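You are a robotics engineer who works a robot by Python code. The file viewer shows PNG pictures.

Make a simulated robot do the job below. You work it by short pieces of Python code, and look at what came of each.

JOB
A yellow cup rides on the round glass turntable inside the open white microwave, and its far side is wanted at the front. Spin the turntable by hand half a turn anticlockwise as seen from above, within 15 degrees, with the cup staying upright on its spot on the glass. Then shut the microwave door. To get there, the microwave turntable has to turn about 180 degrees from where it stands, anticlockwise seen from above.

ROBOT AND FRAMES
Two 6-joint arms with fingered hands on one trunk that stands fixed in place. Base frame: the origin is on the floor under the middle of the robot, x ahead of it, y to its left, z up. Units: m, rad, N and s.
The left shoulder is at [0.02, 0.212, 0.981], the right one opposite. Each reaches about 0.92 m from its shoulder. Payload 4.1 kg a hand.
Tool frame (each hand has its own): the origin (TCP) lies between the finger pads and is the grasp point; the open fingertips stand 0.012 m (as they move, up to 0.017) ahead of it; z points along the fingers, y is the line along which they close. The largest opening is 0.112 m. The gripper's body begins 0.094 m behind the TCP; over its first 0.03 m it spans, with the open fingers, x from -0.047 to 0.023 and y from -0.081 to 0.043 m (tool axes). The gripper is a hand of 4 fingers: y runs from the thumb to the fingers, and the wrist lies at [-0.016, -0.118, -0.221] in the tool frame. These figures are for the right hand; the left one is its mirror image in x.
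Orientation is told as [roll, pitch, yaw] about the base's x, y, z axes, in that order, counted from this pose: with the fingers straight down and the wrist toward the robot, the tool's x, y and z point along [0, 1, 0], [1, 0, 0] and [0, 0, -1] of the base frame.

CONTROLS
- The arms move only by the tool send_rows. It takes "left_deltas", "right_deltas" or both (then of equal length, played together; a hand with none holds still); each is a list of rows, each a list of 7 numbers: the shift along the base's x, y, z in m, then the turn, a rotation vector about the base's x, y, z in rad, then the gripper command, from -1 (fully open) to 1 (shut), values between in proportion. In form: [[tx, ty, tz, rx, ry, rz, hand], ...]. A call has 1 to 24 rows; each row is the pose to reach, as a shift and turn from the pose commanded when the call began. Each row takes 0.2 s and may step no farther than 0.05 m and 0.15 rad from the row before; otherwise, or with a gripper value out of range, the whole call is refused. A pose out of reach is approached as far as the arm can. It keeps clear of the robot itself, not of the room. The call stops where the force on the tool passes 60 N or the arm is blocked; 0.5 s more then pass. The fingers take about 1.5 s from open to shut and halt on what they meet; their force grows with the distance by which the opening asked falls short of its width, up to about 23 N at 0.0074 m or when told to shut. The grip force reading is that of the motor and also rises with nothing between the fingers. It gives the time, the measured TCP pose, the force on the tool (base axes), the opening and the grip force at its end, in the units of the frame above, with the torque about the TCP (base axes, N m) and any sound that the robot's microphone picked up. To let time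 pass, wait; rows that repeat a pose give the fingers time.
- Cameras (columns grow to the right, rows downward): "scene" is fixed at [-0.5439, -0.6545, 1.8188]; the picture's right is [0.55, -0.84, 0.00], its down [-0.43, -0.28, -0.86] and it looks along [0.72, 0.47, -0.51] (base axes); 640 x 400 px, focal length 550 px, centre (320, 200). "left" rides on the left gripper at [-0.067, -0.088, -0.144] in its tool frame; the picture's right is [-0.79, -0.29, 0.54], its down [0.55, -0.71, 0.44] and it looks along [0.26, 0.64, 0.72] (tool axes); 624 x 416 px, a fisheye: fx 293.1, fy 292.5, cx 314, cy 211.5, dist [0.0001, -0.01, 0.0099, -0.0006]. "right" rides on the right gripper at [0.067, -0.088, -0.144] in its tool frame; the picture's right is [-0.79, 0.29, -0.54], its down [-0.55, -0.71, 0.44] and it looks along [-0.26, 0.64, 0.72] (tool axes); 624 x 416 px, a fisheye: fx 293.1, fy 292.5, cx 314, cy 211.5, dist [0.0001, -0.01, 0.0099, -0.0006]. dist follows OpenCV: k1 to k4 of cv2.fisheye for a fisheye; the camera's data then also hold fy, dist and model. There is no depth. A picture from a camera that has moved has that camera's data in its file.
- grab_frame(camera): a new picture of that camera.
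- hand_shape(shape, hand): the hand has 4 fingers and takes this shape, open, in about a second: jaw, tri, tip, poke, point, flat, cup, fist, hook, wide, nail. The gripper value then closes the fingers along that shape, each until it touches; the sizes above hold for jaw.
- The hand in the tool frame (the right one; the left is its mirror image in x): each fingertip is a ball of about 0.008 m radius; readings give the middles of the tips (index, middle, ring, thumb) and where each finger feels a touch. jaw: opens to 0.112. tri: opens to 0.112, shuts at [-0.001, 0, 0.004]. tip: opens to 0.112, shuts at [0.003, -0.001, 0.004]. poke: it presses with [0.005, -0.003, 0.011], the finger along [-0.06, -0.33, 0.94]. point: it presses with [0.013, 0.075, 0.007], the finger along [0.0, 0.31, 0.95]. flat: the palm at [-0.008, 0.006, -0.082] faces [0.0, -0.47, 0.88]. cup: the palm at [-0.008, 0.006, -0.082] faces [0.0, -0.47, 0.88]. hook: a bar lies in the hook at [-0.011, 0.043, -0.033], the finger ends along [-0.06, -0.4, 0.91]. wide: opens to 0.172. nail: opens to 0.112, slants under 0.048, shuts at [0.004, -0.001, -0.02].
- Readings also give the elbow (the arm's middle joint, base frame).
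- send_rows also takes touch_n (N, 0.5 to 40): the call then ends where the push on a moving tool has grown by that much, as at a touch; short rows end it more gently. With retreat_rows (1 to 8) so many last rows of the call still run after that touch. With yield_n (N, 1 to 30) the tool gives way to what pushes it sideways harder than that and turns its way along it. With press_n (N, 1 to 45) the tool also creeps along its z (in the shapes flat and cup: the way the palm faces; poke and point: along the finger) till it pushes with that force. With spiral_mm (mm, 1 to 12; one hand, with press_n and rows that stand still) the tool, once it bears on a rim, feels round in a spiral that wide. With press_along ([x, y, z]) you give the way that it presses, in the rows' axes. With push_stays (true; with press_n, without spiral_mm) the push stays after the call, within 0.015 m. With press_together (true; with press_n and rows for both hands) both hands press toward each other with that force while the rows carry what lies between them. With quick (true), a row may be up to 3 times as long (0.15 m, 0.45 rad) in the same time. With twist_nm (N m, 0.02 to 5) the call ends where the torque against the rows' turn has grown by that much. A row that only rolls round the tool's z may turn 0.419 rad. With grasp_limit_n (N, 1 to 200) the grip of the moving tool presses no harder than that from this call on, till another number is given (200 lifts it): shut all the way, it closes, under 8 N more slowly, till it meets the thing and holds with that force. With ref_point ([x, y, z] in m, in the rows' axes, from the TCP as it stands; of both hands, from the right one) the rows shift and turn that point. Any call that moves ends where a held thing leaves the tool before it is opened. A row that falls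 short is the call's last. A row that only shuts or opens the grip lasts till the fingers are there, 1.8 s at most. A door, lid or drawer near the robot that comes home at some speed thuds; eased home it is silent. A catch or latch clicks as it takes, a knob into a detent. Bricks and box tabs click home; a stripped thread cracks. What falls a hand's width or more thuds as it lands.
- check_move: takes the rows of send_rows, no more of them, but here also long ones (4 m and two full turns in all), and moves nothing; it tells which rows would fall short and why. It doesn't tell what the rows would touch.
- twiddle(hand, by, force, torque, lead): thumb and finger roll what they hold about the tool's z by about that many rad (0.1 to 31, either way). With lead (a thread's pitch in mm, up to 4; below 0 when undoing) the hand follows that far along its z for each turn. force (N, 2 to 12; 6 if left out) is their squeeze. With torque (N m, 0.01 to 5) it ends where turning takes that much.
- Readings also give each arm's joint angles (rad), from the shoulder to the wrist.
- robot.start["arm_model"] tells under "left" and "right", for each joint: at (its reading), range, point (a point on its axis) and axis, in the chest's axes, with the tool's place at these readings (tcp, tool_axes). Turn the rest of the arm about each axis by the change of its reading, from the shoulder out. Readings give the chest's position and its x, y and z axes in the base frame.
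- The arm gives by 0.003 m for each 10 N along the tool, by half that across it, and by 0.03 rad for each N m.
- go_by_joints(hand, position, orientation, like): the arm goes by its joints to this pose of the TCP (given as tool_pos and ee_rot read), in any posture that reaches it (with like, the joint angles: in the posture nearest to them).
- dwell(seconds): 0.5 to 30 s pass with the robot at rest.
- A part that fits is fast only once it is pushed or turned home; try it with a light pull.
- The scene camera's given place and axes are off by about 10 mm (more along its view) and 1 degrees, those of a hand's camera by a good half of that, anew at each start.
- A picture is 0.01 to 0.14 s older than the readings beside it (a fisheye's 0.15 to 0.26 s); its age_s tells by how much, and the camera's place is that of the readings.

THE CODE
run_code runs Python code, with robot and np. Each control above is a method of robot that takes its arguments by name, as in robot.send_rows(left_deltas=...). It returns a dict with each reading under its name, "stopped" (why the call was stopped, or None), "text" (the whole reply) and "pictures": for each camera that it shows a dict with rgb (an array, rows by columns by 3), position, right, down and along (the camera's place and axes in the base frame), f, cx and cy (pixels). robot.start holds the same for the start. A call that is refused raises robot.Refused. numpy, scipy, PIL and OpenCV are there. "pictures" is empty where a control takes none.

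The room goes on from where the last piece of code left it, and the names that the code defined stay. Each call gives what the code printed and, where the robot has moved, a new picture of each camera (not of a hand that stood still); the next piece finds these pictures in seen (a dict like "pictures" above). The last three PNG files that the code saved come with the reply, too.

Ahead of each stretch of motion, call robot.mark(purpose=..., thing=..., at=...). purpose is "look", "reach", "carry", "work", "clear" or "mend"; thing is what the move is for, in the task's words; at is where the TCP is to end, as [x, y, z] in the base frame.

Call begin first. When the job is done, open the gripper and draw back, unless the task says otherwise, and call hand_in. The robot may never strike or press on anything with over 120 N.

Request:
begin()

```text
The code runs in /workdir/runs/start0.
time_s: 0.0
left_tool_pos: [0.3202, -0.0236, 1.2778]
left_ee_rot: [0.0, 0.001, -0.433]
left_contact_force: [1.0, 0.0, 0.1]
left_torque: [-0.03, -0.01, 0.02]
left_width: 0.1117
left_grip_force: 0.0
left_shape: jaw
left_fingertips: [[-0.0114, 0.0637, 0.0039], [0.0113, 0.0638, 0.0042], [0.0337, 0.0643, 0.0003], [0.0002, -0.064, 0.0024]]
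left_joint angles: [-1.171, 0.195, 0.0, 1.365, -0.553, 1.4, 0.679]
left_elbow: [0.0614, 0.2398, 1.3502]
right_tool_pos: [0.3672, -0.4179, 1.2127]
right_ee_rot: [0.0, 0.0, -0.433]
right_contact_force: [0.9, 0.5, 0.4]
right_torque: [-0.03, 0.02, -0.01]
right_width: 0.1117
right_grip_force: 0.0
right_shape: jaw
right_fingertips: [[0.0118, 0.0631, 0.0039], [-0.0116, 0.0639, 0.0047], [-0.0344, 0.0637, 0.0006], [0.0, -0.0639, 0.0019]]
right_joint angles: [-0.183, -0.206, 0.0, 1.644, -0.7, 1.211, 0.592]
right_elbow: [-0.0205, -0.3454, 1.328]
chest position: [-0.0007, -0.0001, 0.9812]
chest axes: [[1.0, 0.0, 0.0], [0.0, 1.0, 0.0], [0.0, 0.0, 1.0]]
at 0 s; pictures: scene, right, left
```

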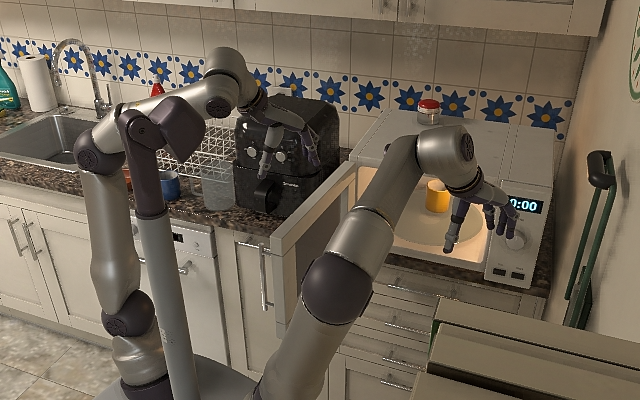

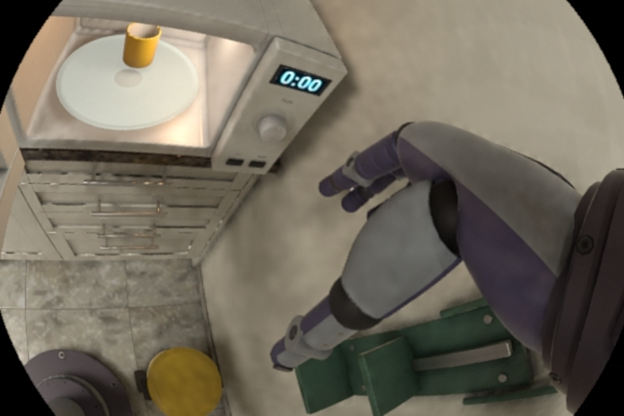

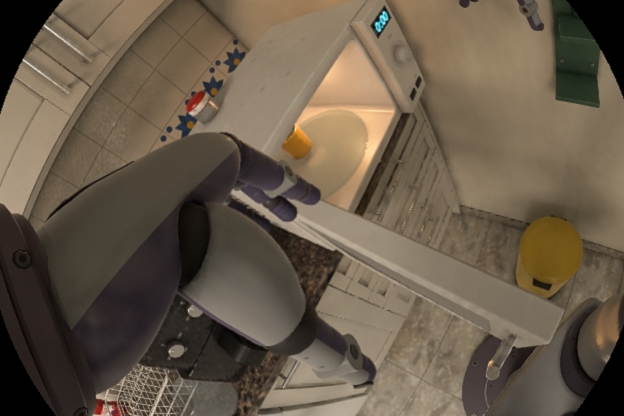

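```python
import numpy as np, cv2, json
from PIL import Image
S=robot.start
print(S.keys())
for k,v in S.items():
    if k not in('pictures','text'): print(k,v)
for c,p in S['pictures'].items():
    print(c,{k:v for k,v in p.items() if k!='rgb'})
    Image.fromarray(p['rgb']).save(f'start_{c}.png')
import os; print(os.getcwd(), os.listdir('.'))
def up(im,box,s,name):
    x0,y0,x1,y1=box
    a=cv2.resize(im[y0:y1,x0:x1],None,fx=s,fy=s,interpolation=cv2.INTER_CUBIC)
    Image.fromarray(a).save(name)
up(S['pictures']['scene']['rgb'],(250,80,600,360),4,'a.png')
up(S['pictures']['right']['rgb'],(0,0,360,260),4,'b.png')
up(S['pictures']['left']['rgb'],(170,0,590,400),3,'c.png')
```

```text
dict_keys(['stopped', 'text', 'time_s', 'left_tool_pos', 'left_ee_rot', 'left_contact_force', 'left_torque', 'left_width', 'left_grip_force', 'left_shape', 'left_fingertips', 'left_joint angles', 'left_elbow', 'right_tool_pos', 'right_ee_rot', 'right_contact_force', 'right_torque', 'right_width', 'right_grip_force', 'right_shape', 'right_fingertips', 'right_joint angles', 'right_elbow', 'chest position', 'chest axes', 'pictures', 'arm_model'])
stopped None
time_s 0.0
left_tool_pos [0.3202, -0.0236, 1.2778]
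left_ee_rot [0.0, 0.001, -0.433]
left_contact_force [1.0, 0.0, 0.1]
left_torque [-0.03, -0.01, 0.02]
left_width 0.1117
left_grip_force 0.0
left_shape jaw
left_fingertips [[-0.0114, 0.0637, 0.0039], [0.0113, 0.0638, 0.0042], [0.0337, 0.0643, 0.0003], [0.0002, -0.064, 0.0024]]
left_joint angles [-1.171, 0.195, 0.0, 1.365, -0.553, 1.4, 0.679]
left_elbow [0.0614, 0.2398, 1.3502]
right_tool_pos [0.3672, -0.4179, 1.2127]
right_ee_rot [0.0, 0.0, -0.433]
right_contact_force [0.9, 0.5, 0.4]
right_torque [-0.03, 0.02, -0.01]
right_width 0.1117
right_grip_force 0.0
right_shape jaw
right_fingertips [[0.0118, 0.0631, 0.0039], [-0.0116, 0.0639, 0.0047], [-0.0344, 0.0637, 0.0006], [0.0, -0.0639, 0.0019]]
right_joint angles [-0.183, -0.206, 0.0, 1.644, -0.7, 1.211, 0.592]
right_elbow [-0.0205, -0.3454, 1.328]
chest position [-0.0007, -0.0001, 0.9812]
chest axes [[1.0, 0.0, 0.0], [0.0, 1.0, 0.0], [0.0, 0.0, 1.0]]
arm_model {'left': {'at': [-1.17146, 0.19618, 0.0, 1.36432, -0.55257, 1.39993, 0.67893], 'range': [[-2.25147, 2.25147], [-1.46608, 2.05949], [0.0, 0.0], [0.03491, 2.56563], [-2.86234, 2.86234], [-2.00713, 2.00713], [-3.00197, 3.00197]], 'point': [[0.02, 0.1566, -0.1514], [0.02, 0.2119, 0.0], [0.0285, 0.2306, 0.1098], [0.0621, 0.2411, 0.3705], [0.0968, 0.1764, 0.4337], [0.22, 0.0429, 0.5196], [0.2582, 0.0252, 0.4637]], 'axis': [[0.0, 0.3429, 0.9394], [0.9213, 0.3652, -0.1333], [0.0, 0.0, 0.0], [0.9213, 0.3652, -0.1333], [-0.3888, 0.8618, -0.3257], [0.7821, 0.4956, 0.3778], [-0.546, 0.2528, 0.7987]], 'slides': [False, False, False, False, False, False, False], 'tcp': [0.3203, -0.0218, 0.2982], 'tool_axes': [[0.4201, 0.9075, -0.0001], [0.9075, -0.42, -0.0002], [-0.0002, -0.0001, -1.0]]}, 'right': {'at': [-0.18343, -0.20577, 0.0, 1.64393, -0.69918, 1.21091, 0.59219], 'range': [[-2.25147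, 2.25147], [-1.46608, 2.05949], [0.0, 0.0], [0.03491, 2.56563], [-2.86234, 2.86234], [-2.00713, 2.00713], [-3.00197, 3.00197]], 'point': [[0.02, -0.1566, -0.1514], [0.02, -0.2119, 0.0], [-0.0024, -0.2533, 0.1013], [-0.0198, -0.3463, 0.3467], [0.0631, -0.3483, 0.397], [0.2527, -0.3834, 0.4535], [0.2909, -0.4011, 0.3976]], 'axis': [[0.0, 0.3429, -0.9394], [-0.1824, 0.9236, 0.3371], [0.0, 0.0, 0.0], [-0.1824, 0.9236, 0.3371], [0.9746, 0.1246, 0.1861], [-0.056, 0.9402, -0.3359], [0.5462, -0.2528, -0.7986]], 'slides': [False, False, False, False, False, False, False], 'tcp': [0.3669, -0.418, 0.2322], 'tool_axes': [[0.4201, 0.9075, 0.0], [0.9075, -0.4201, 0.0], [0.0, 0.0, -1.0]]}}
scene {'position': array([-0.5439, -0.6545,  1.8188]), 'right': array([ 0.5463, -0.8376,  0.    ]), 'down': array([-0.4262, -0.2779, -0.8609]), 'along': array([ 0.7211,  0.4703, -0.5088]), 'f': 549.5, 'cx': 320.0, 'cy': 200.0, 'age_s': 0.123}
right {'position': array([ 0.3153, -0.3204,  1.357 ]), 'right': array([-0.0725, -0.8395,  0.5384]), 'down': array([-0.8773, -0.2032, -0.435 ]), 'along': array([ 0.4746, -0.5038, -0.7217]), 'f': 293.1, 'cx': 314.0, 'cy': 211.5, 'fy': 292.5, 'dist': array([ 0.0001, -0.01  ,  0.0099, -0.0006]), 'model': 'fisheye', 'age_s': 0.245}
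left {'position': array([ 0.2124, -0.0457,  1.4227]), 'right': array([-0.5939, -0.5983, -0.5379]), 'down': array([-0.4117,  0.8004, -0.4358]), 'along': array([ 0.6912, -0.0374, -0.7217]), 'f': 293.1, 'cx': 314.0, 'cy': 211.5, 'fy': 292.5, 'dist': array([ 0.0001, -0.01  ,  0.0099, -0.0006]), 'model': 'fisheye', 'age_s': 0.194}
/workdir/runs/start0 ['start_scene.png', 'now.json', '.link', '.new', '.mark', '.shown', 'start_right.png', 'printed.txt', 'start_left.png', 'pics']
at 0 s; pictures: a.png, b.png, c.png
```

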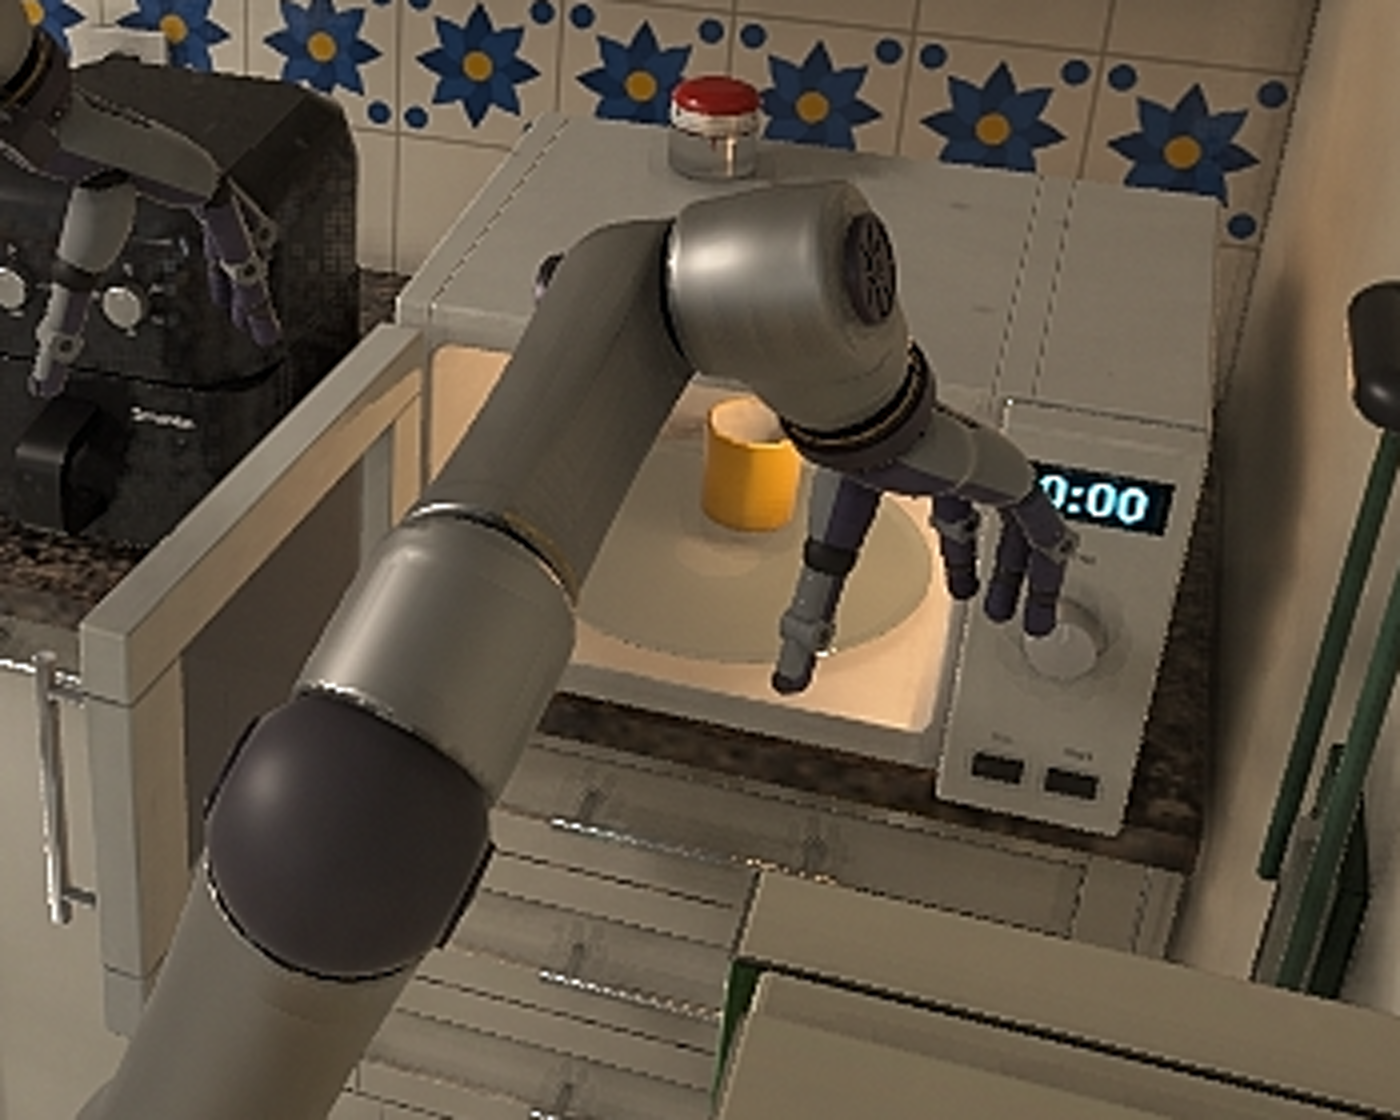

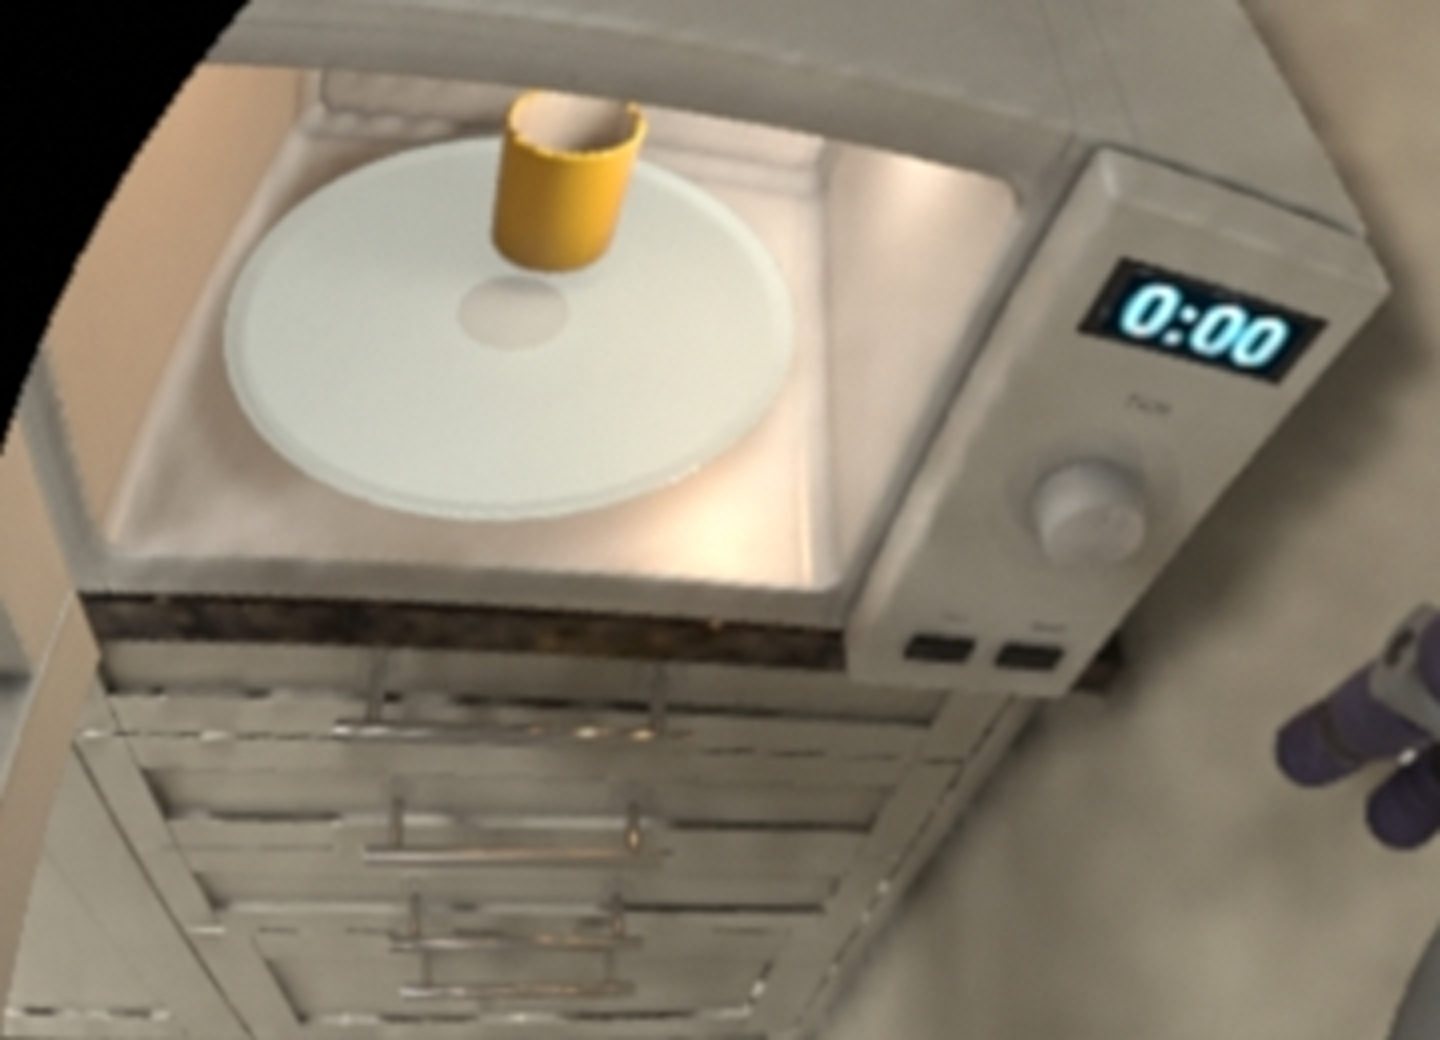

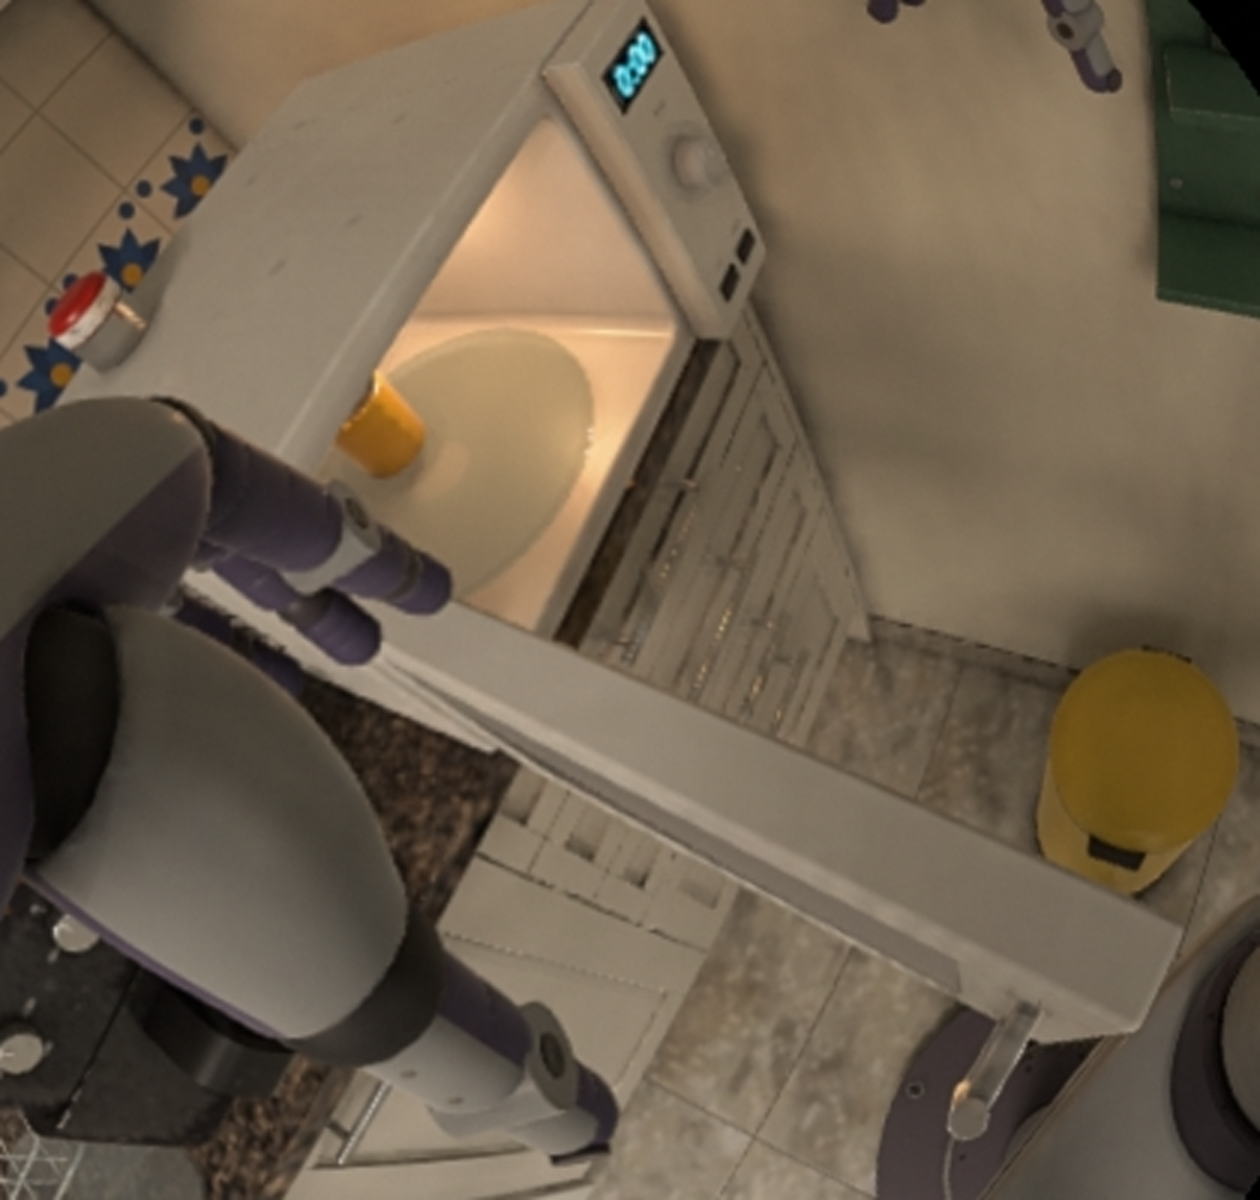

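```python
from scipy.spatial.transform import Rotation as Rot
from scipy.optimize import least_squares
def camR(p): return np.stack([p['right'],p['down'],p['along']],1).astype(float)
def ray(p,u,v):
    fx=p['f']; fy=p.get('fy',fx)
    x=(u-p['cx'])/fx; y=(v-p['cy'])/fy
    if p.get('model')=='fisheye':
        td=np.hypot(x,y); k=p['dist']; t=td
        for _ in range(20):
            t=td/(1+k[0]*t**2+k[1]*t**4+k[2]*t**6+k[3]*t**8)
        s=np.sin(t)/max(td,1e-9); d=np.array([x*s,y*s,np.cos(t)])
    else:
        d=np.array([x,y,1.]); d/=np.linalg.norm(d)
    d=camR(p)@d
    return d/np.linalg.norm(d)
def proj(p,X):
    X=np.atleast_2d(np.array(X,float)); c=(X-p['position'])@camR(p)
    fx=p['f']; fy=p.get('fy',fx)
    if p.get('model')=='fisheye':
        r=np.hypot(c[:,0],c[:,1]); t=np.arctan2(r,c[:,2]); k=p['dist']
        td=t*(1+k[0]*t**2+k[1]*t**4+k[2]*t**6+k[3]*t**8)
        s=td/np.maximum(r,1e-9)
        return np.stack([p['cx']+fx*c[:,0]*s,p['cy']+fy*c[:,1]*s],1)
    return np.stack([p['cx']+fx*c[:,0]/c[:,2],p['cy']+fy*c[:,1]/c[:,2]],1)
def tri(obs):
    A=np.zeros((3,3)); b=np.zeros(3)
    for p,(u,v) in obs:
        d=ray(p,u,v); M=np.eye(3)-np.outer(d,d); A+=M; b+=M@p['position']
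    X=np.linalg.solve(A,b)
    return X,[np.round(proj(p,X)[0]-np.array(uv),1) for p,uv in obs]
def onz(p,u,v,z):
    d=ray(p,u,v); return p['position']+d*(z-p['position'][2])/d[2]
P0=S['pictures']; sc,rc,lc=P0['scene'],P0['right'],P0['left']
A=lambda x,y:((x+.5)/4-.5+250,(y+.5)/4-.5+80)
B=lambda x,y:((x+.5)/4-.5,(y+.5)/4-.5)
C=lambda x,y:((x+.5)/3-.5+170,(y+.5)/3-.5)
pts={
'dispTL':[(sc,A(1032,462)),(rc,B(1124,257)),(lc,C(603,76))],
'dispTR':[(sc,A(1175,483)),(rc,B(1329,320)),(lc,C(643,17))],
'dispBR':[(sc,A(1165,535)),(rc,B(1281,384)),(lc,C(664,55))],
'btnL':[(sc,A(997,768)),(rc,B(940,648)),(lc,C(730,281))],
'btnR':[(sc,A(1071,783)),(rc,B(1029,657)),(lc,C(745,246))],
'panelBL':[(sc,A(938,797)),(rc,B(848,680)),(lc,C(722,340))],
'panelBR':[(sc,A(1118,835)),(rc,B(1062,696)),(lc,C(766,252))],
'panelTLback':[(sc,A(1005,400)),(rc,B(1098,146)),(lc,C(545,72))],
'hub':[(sc,A(720,552)),(rc,B(513,312)),(lc,C(440,465))],
'openBR':[(sc,A(925,733)),(rc,B(835,588)),(lc,C(678,325))],
'doorTopInner':[(sc,A(130,637)),(lc,C(1182,930))],
'doorTopOuter':[(sc,A(80,625)),(lc,C(1138,1030))],
'handleTop':[(sc,A(45,655)),(lc,C(968,1118))],
'jar':[(sc,A(716,92)),(lc,C(76,305))],
}
for k,o in pts.items():
    X,r=tri(o); print(k,X.round(4),r)
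```

```text
dispTL [ 0.625  -0.4141  1.1784] [array([-0.2, -1. ]), array([0.3, 3.1]), array([-0.9, -0.1])]
dispTR [ 0.6412 -0.4908  1.1801] [array([-0.2, -0.7]), array([0.1, 2.7]), array([-1.1, -0.3])]
dispBR [ 0.6419 -0.4926  1.1458] [array([ 0.1, -0.9]), array([-0.8,  3.3]), array([-1.2, -0.6])]
btnL [ 0.6263 -0.4334  0.9643] [array([ 1.6, -1.9]), array([-1.4,  4.1]), array([-1.1,  0.2])]
btnR [ 0.6364 -0.4761  0.9636] [array([ 1.3, -1.7]), array([-1.1,  3.7]), array([-1.1,  0.2])]
panelBL [ 0.6287 -0.4016  0.9248] [array([ 1.9, -1.6]), array([-1.7,  2.8]), array([-0.4,  0.4])]
panelBR [ 0.6475 -0.5084  0.9278] [array([ 1.1, -1.4]), array([-1.1,  3.8]), array([-1.5, -0.3])]
panelTLback [ 0.6425 -0.3896  1.2022] [array([ 0.2, -0.2]), array([-1.6,  1.7]), array([-0.7, -1. ])]
hub [ 0.7636 -0.1889  0.9637] [array([ 2. , -0.6]), array([-2.8,  1.5]), array([-0.2, -0.1])]
openBR [ 0.6483 -0.3822  0.9574] [array([ 2.2, -2.1]), array([-2.4,  4. ]), array([-0.7,  0.3])]
doorTopInner [ 0.177  -0.0982  1.1926] [array([ 1.9, -0.3]), array([0.6, 5.1])]
doorTopOuter [ 0.1729 -0.0716  1.1919] [array([ 2.5, -0.2]), array([0.3, 6.9])]
handleTop [ 0.194  -0.0296  1.1445] [array([2.6, 0. ]), array([-0.2,  6.1])]
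jar [ 0.8662 -0.1035  1.2582] [array([0.1, 1.8]), array([-2.1, -0.9])]
at 0 s; pictures: none, as the robot has not moved
```

```python
R0=np.array([[0,1,0],[1,0,0],[0,0,-1.]]).T
def toolR(rpy): return Rot.from_euler('xyz',rpy).as_matrix()@R0
def tips(r,h):
    return np.array(r[h+'_tool_pos'])+np.array(r[h+'_fingertips'])@toolR(r[h+'_ee_rot']).T
print(toolR(S['right_ee_rot']))
def view(p,box,s,name,marks=None,lines=None,grid=True,gain=1):
    x0,y0,x1,y1=box
    a=cv2.resize(p['rgb'][y0:y1,x0:x1],None,fx=s,fy=s,interpolation=cv2.INTER_CUBIC).copy()
    if gain!=1: a=np.clip(a.astype(float)*gain,0,255).astype(np.uint8)
    T=lambda u,v:(int(round((u-x0+.5)*s-.5)),int(round((v-y0+.5)*s-.5)))
    if marks is not None:
        for u,v in proj(p,marks): cv2.circle(a,T(u,v),3,(0,255,0),-1)
    if lines is not None:
        for L in lines:
            q=proj(p,L)
            for i in range(len(q)-1): cv2.line(a,T(*q[i]),T(*q[i+1]),(255,0,0),1,cv2.LINE_AA)
    Image.fromarray(a).save(name)
allt=np.vstack([tips(S,'left'),tips(S,'right')])
print(allt)
for c in P0: print(c,proj(P0[c],allt).round(1))
view(sc,(240,110,540,270),5,'a.png',allt,gain=1.5)
view(rc,(240,140,440,400),4,'b.png',allt,gain=1.3)
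view(lc,(220,0,580,400),3,'c.png',allt,gain=1.3)
```

```text
[[ 0.41959582  0.90771105  0.        ]
 [ 0.90771105 -0.41959582  0.        ]
 [ 0.          0.         -1.        ]]
[[ 0.37323423 -0.06067451  1.2738363 ]
 [ 0.38284956 -0.0401113   1.2735362 ]
 [ 0.3927059  -0.01999001  1.2774357 ]
 [ 0.26218826  0.00343667  1.275464  ]
 [ 0.4294278  -0.43366551  1.2088    ]
 [ 0.42033542 -0.45524162  1.208     ]
 [ 0.4105871  -0.47585351  1.2121    ]
 [ 0.30919726 -0.39108783  1.2108    ]]
scene [[321.6 160.9]
 [316.3 157.1]
 [311.3 151.9]
 [267.9 172.4]
 [490.7 224.1]
 [499.8 229.7]
 [509.  233.5]
 [448.6 245.4]]
right [[-238.8   72.2]
 [-239.3   56.8]
 [-243.2   37. ]
 [-425.7  250. ]
 [ 323.4  194.6]
 [ 346.9  211.6]
 [ 371.8  225.4]
 [ 278.1  369.3]]
left [[ 3.053e+02  1.937e+02]
 [ 2.825e+02  2.106e+02]
 [ 2.579e+02  2.237e+02]
 [ 3.523e+02  3.682e+02]
 [ 4.613e+02  5.000e+00]
 [ 4.713e+02 -4.000e-01]
 [ 4.804e+02 -7.800e+00]
 [ 5.321e+02  2.630e+01]]
at 0 s; pictures: a.png, b.png, c.png
```

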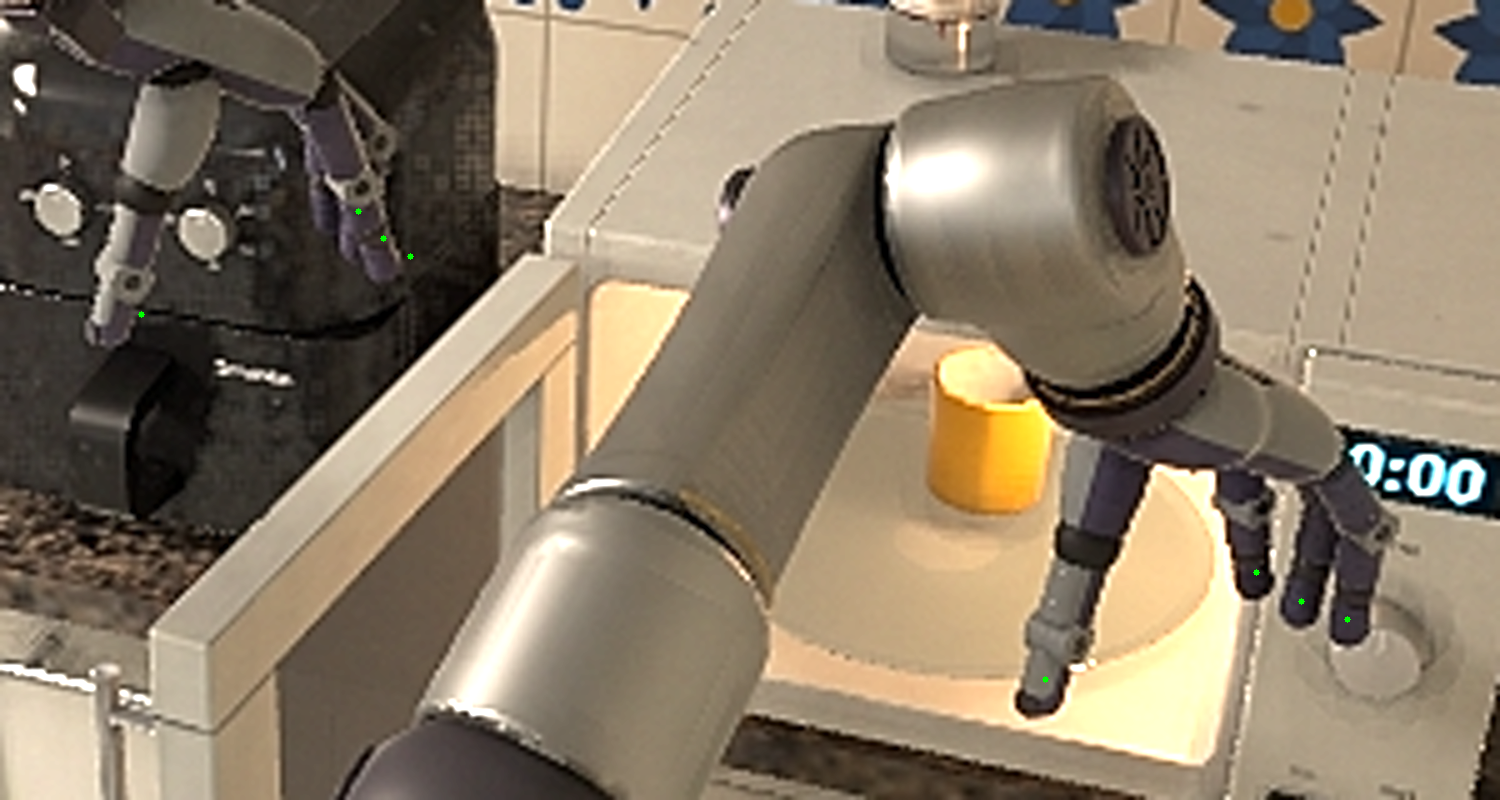

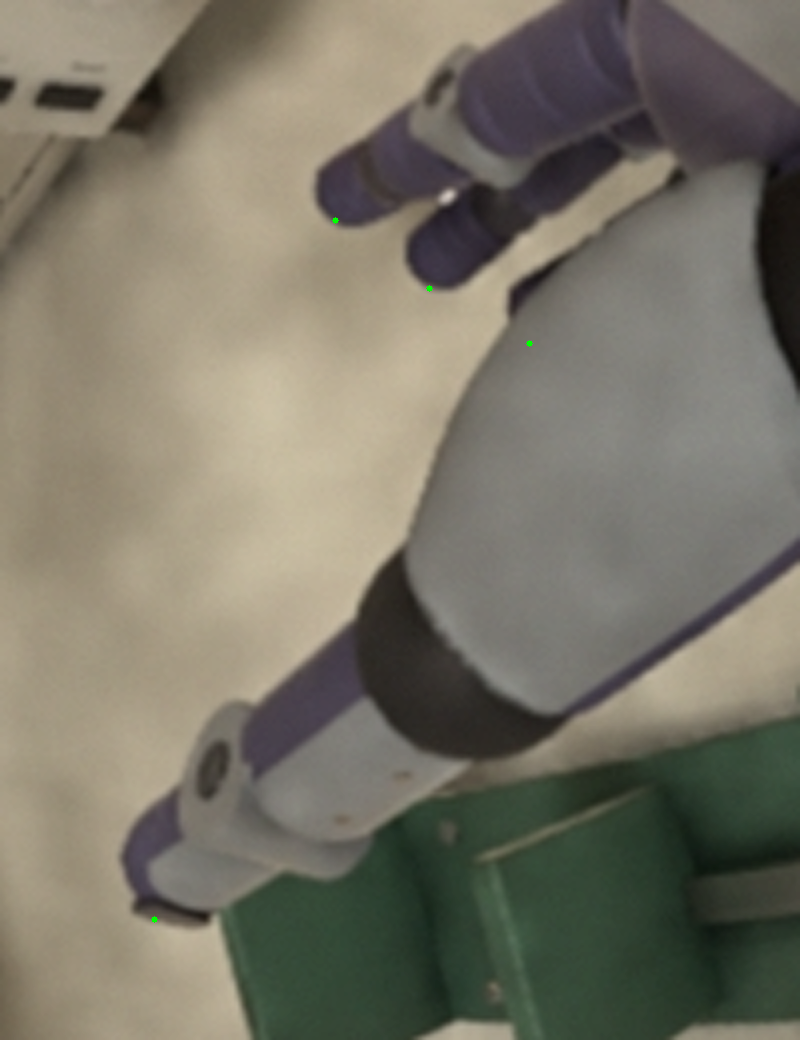

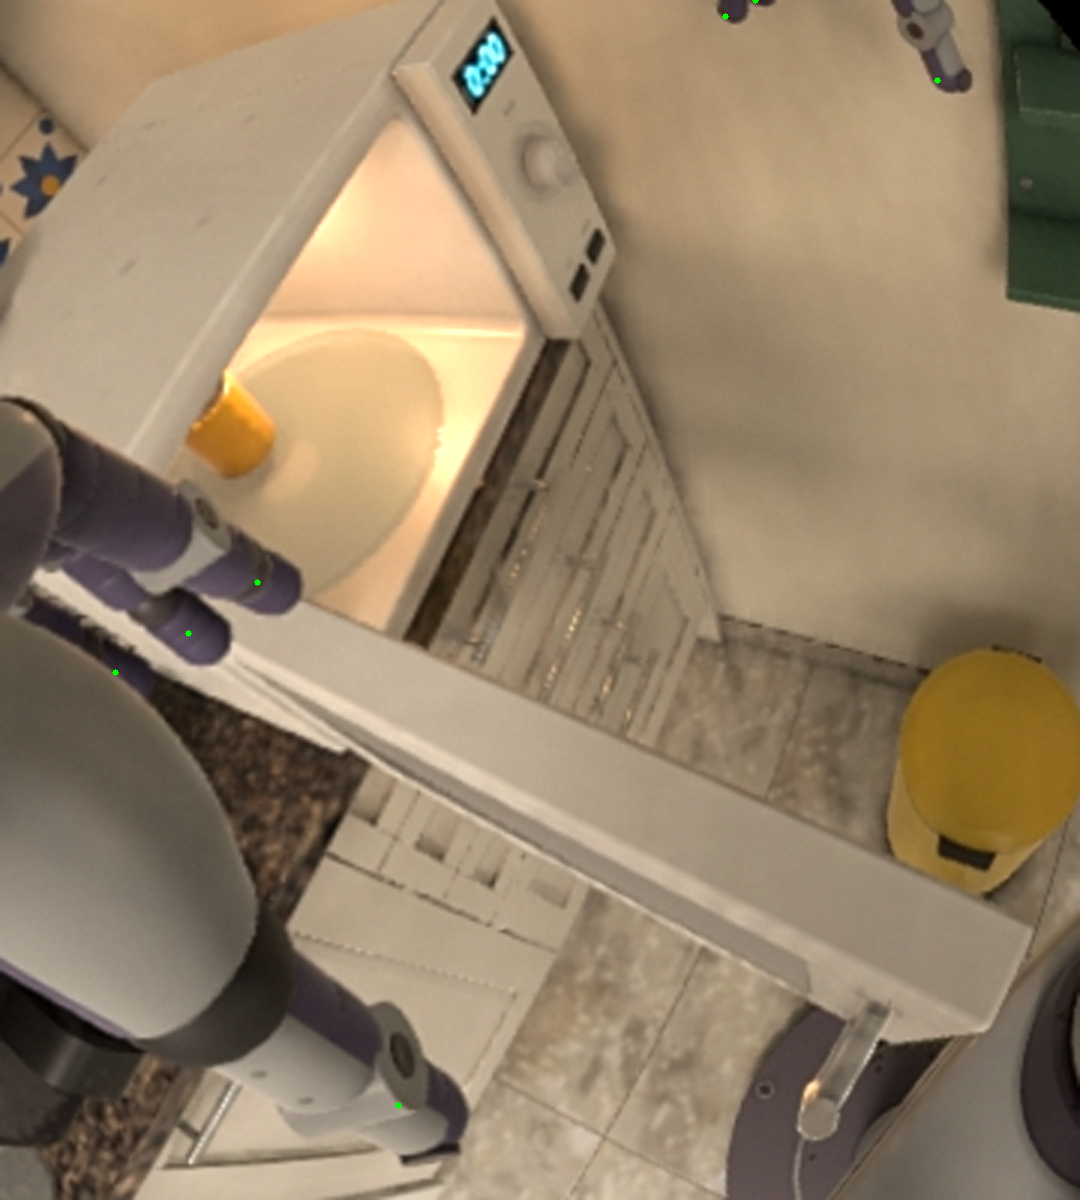

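```python
view(sc,(470,160,570,300),9,'a.png',gain=1.4)
view(sc,(250,140,380,350),6,'b.png',gain=1.4)
view(rc,(0,0,240,190),6,'c.png',gain=1.0)
```

```text
at 0 s; pictures: a.png, b.png, c.png
```

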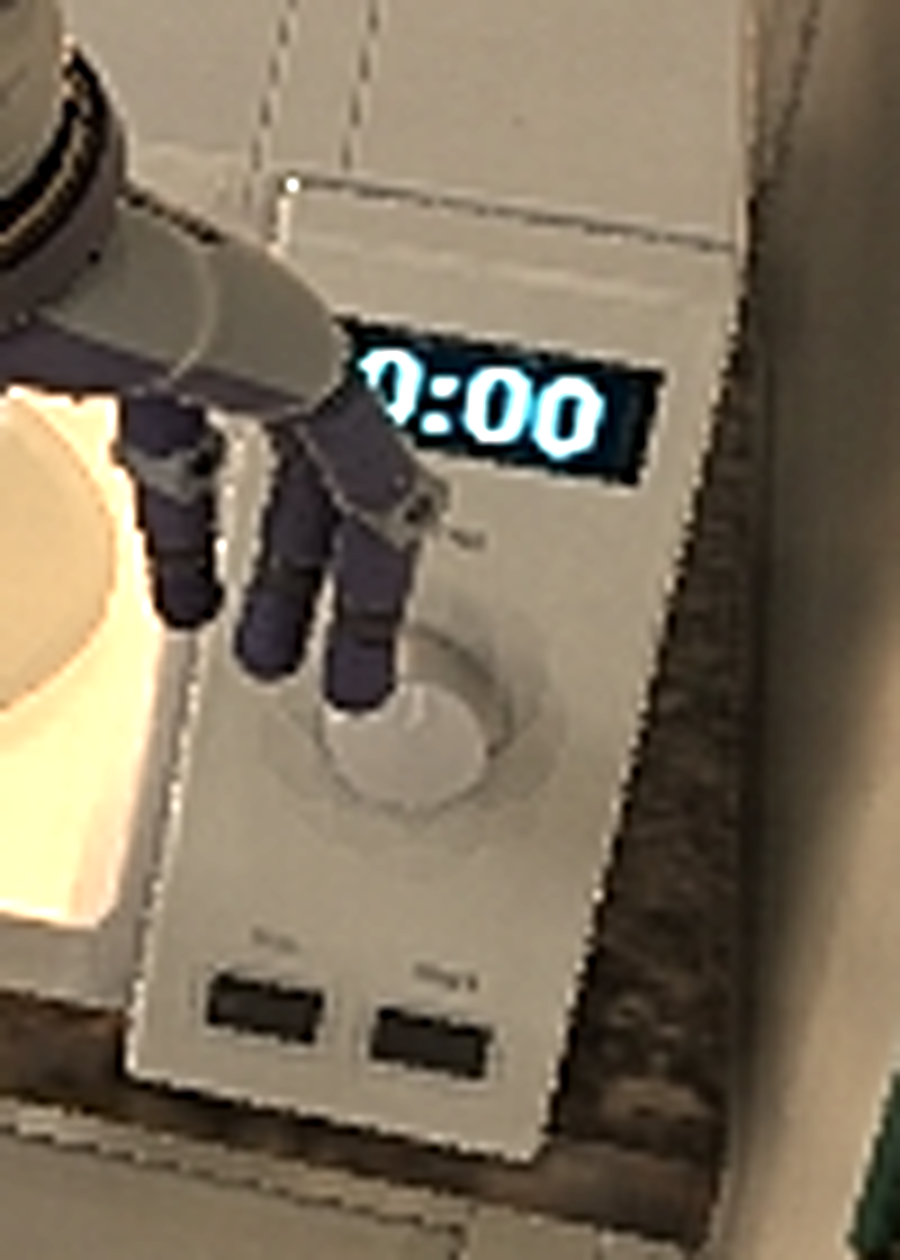

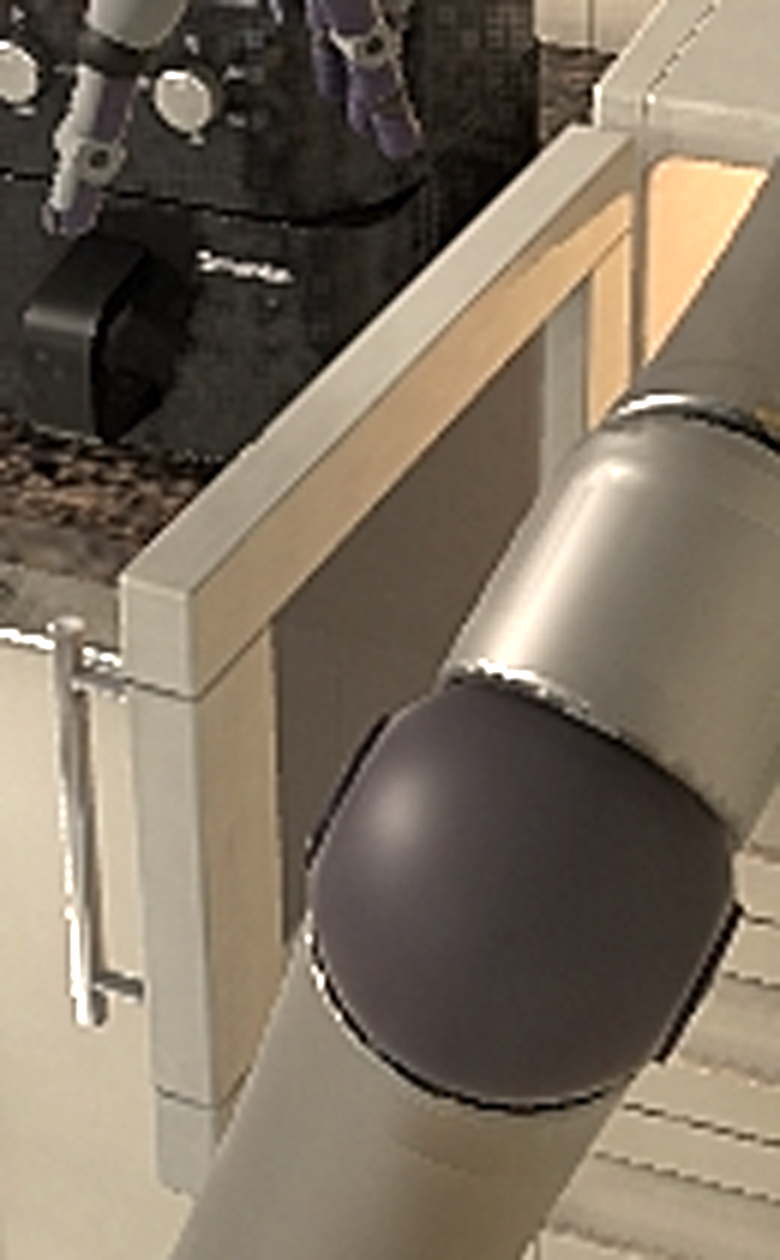

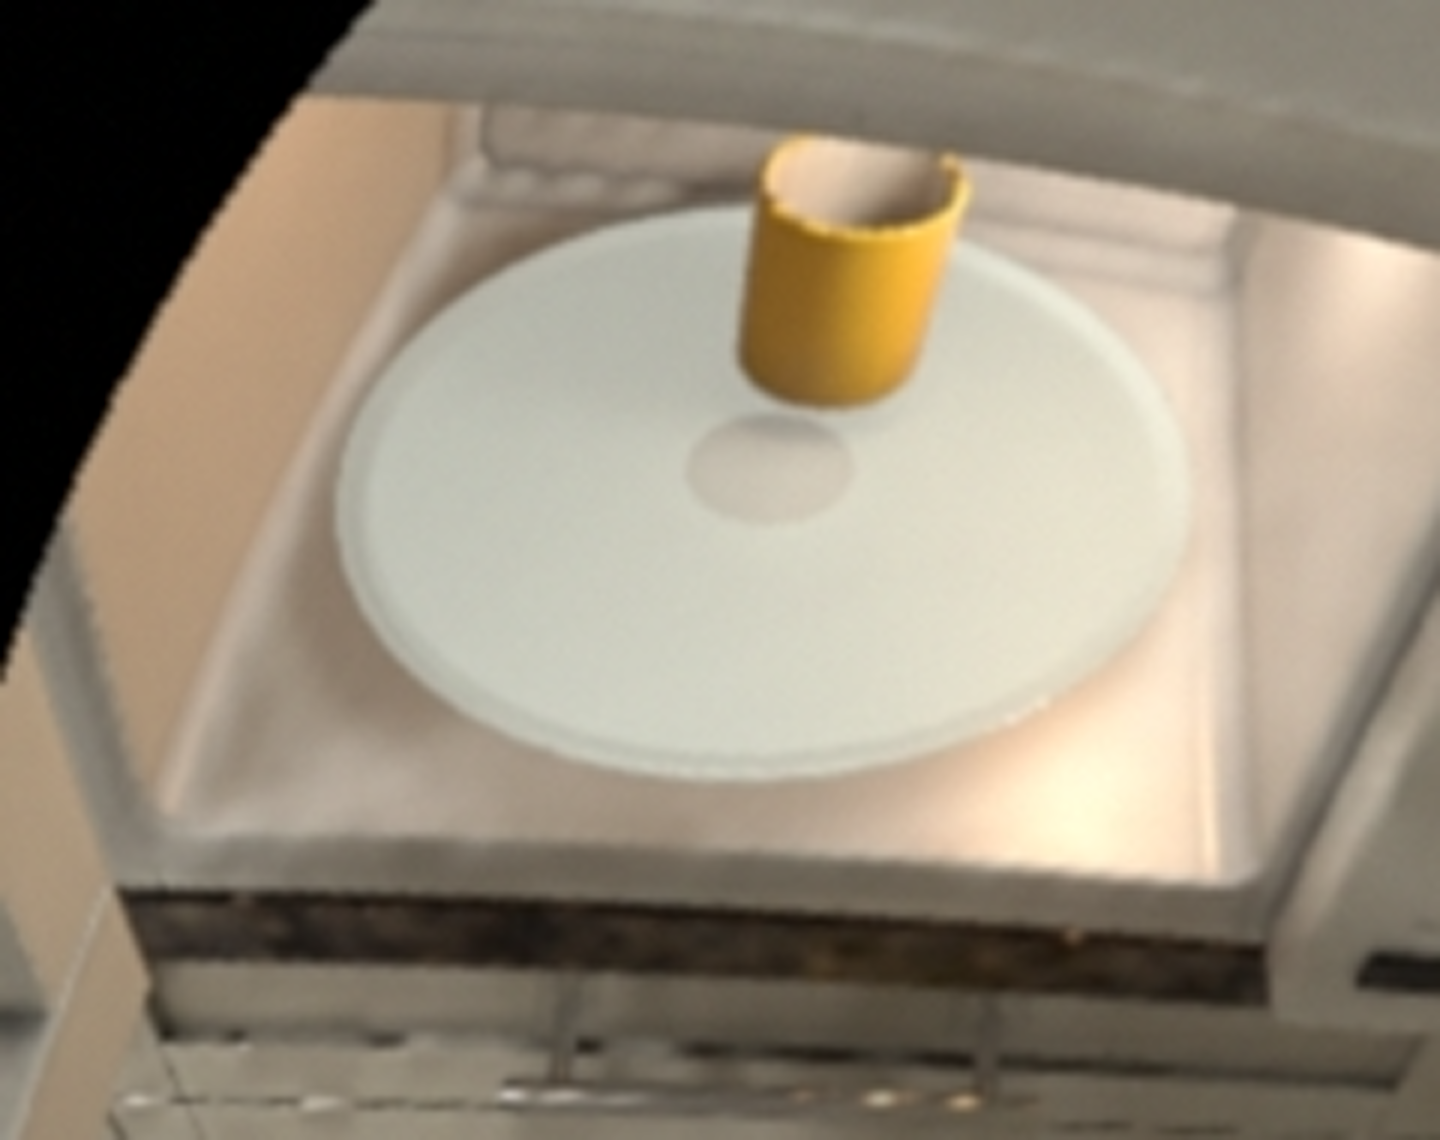

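```python
view(rc,(190,20,360,190),7,'a.png',gain=1.3)
view(lc,(260,0,440,230),6,'b.png',gain=1.0)
view(sc,(0,0,640,400),2.5,'c.png',gain=1.3)
```

```text
at 0 s; pictures: a.png, b.png, c.png
```

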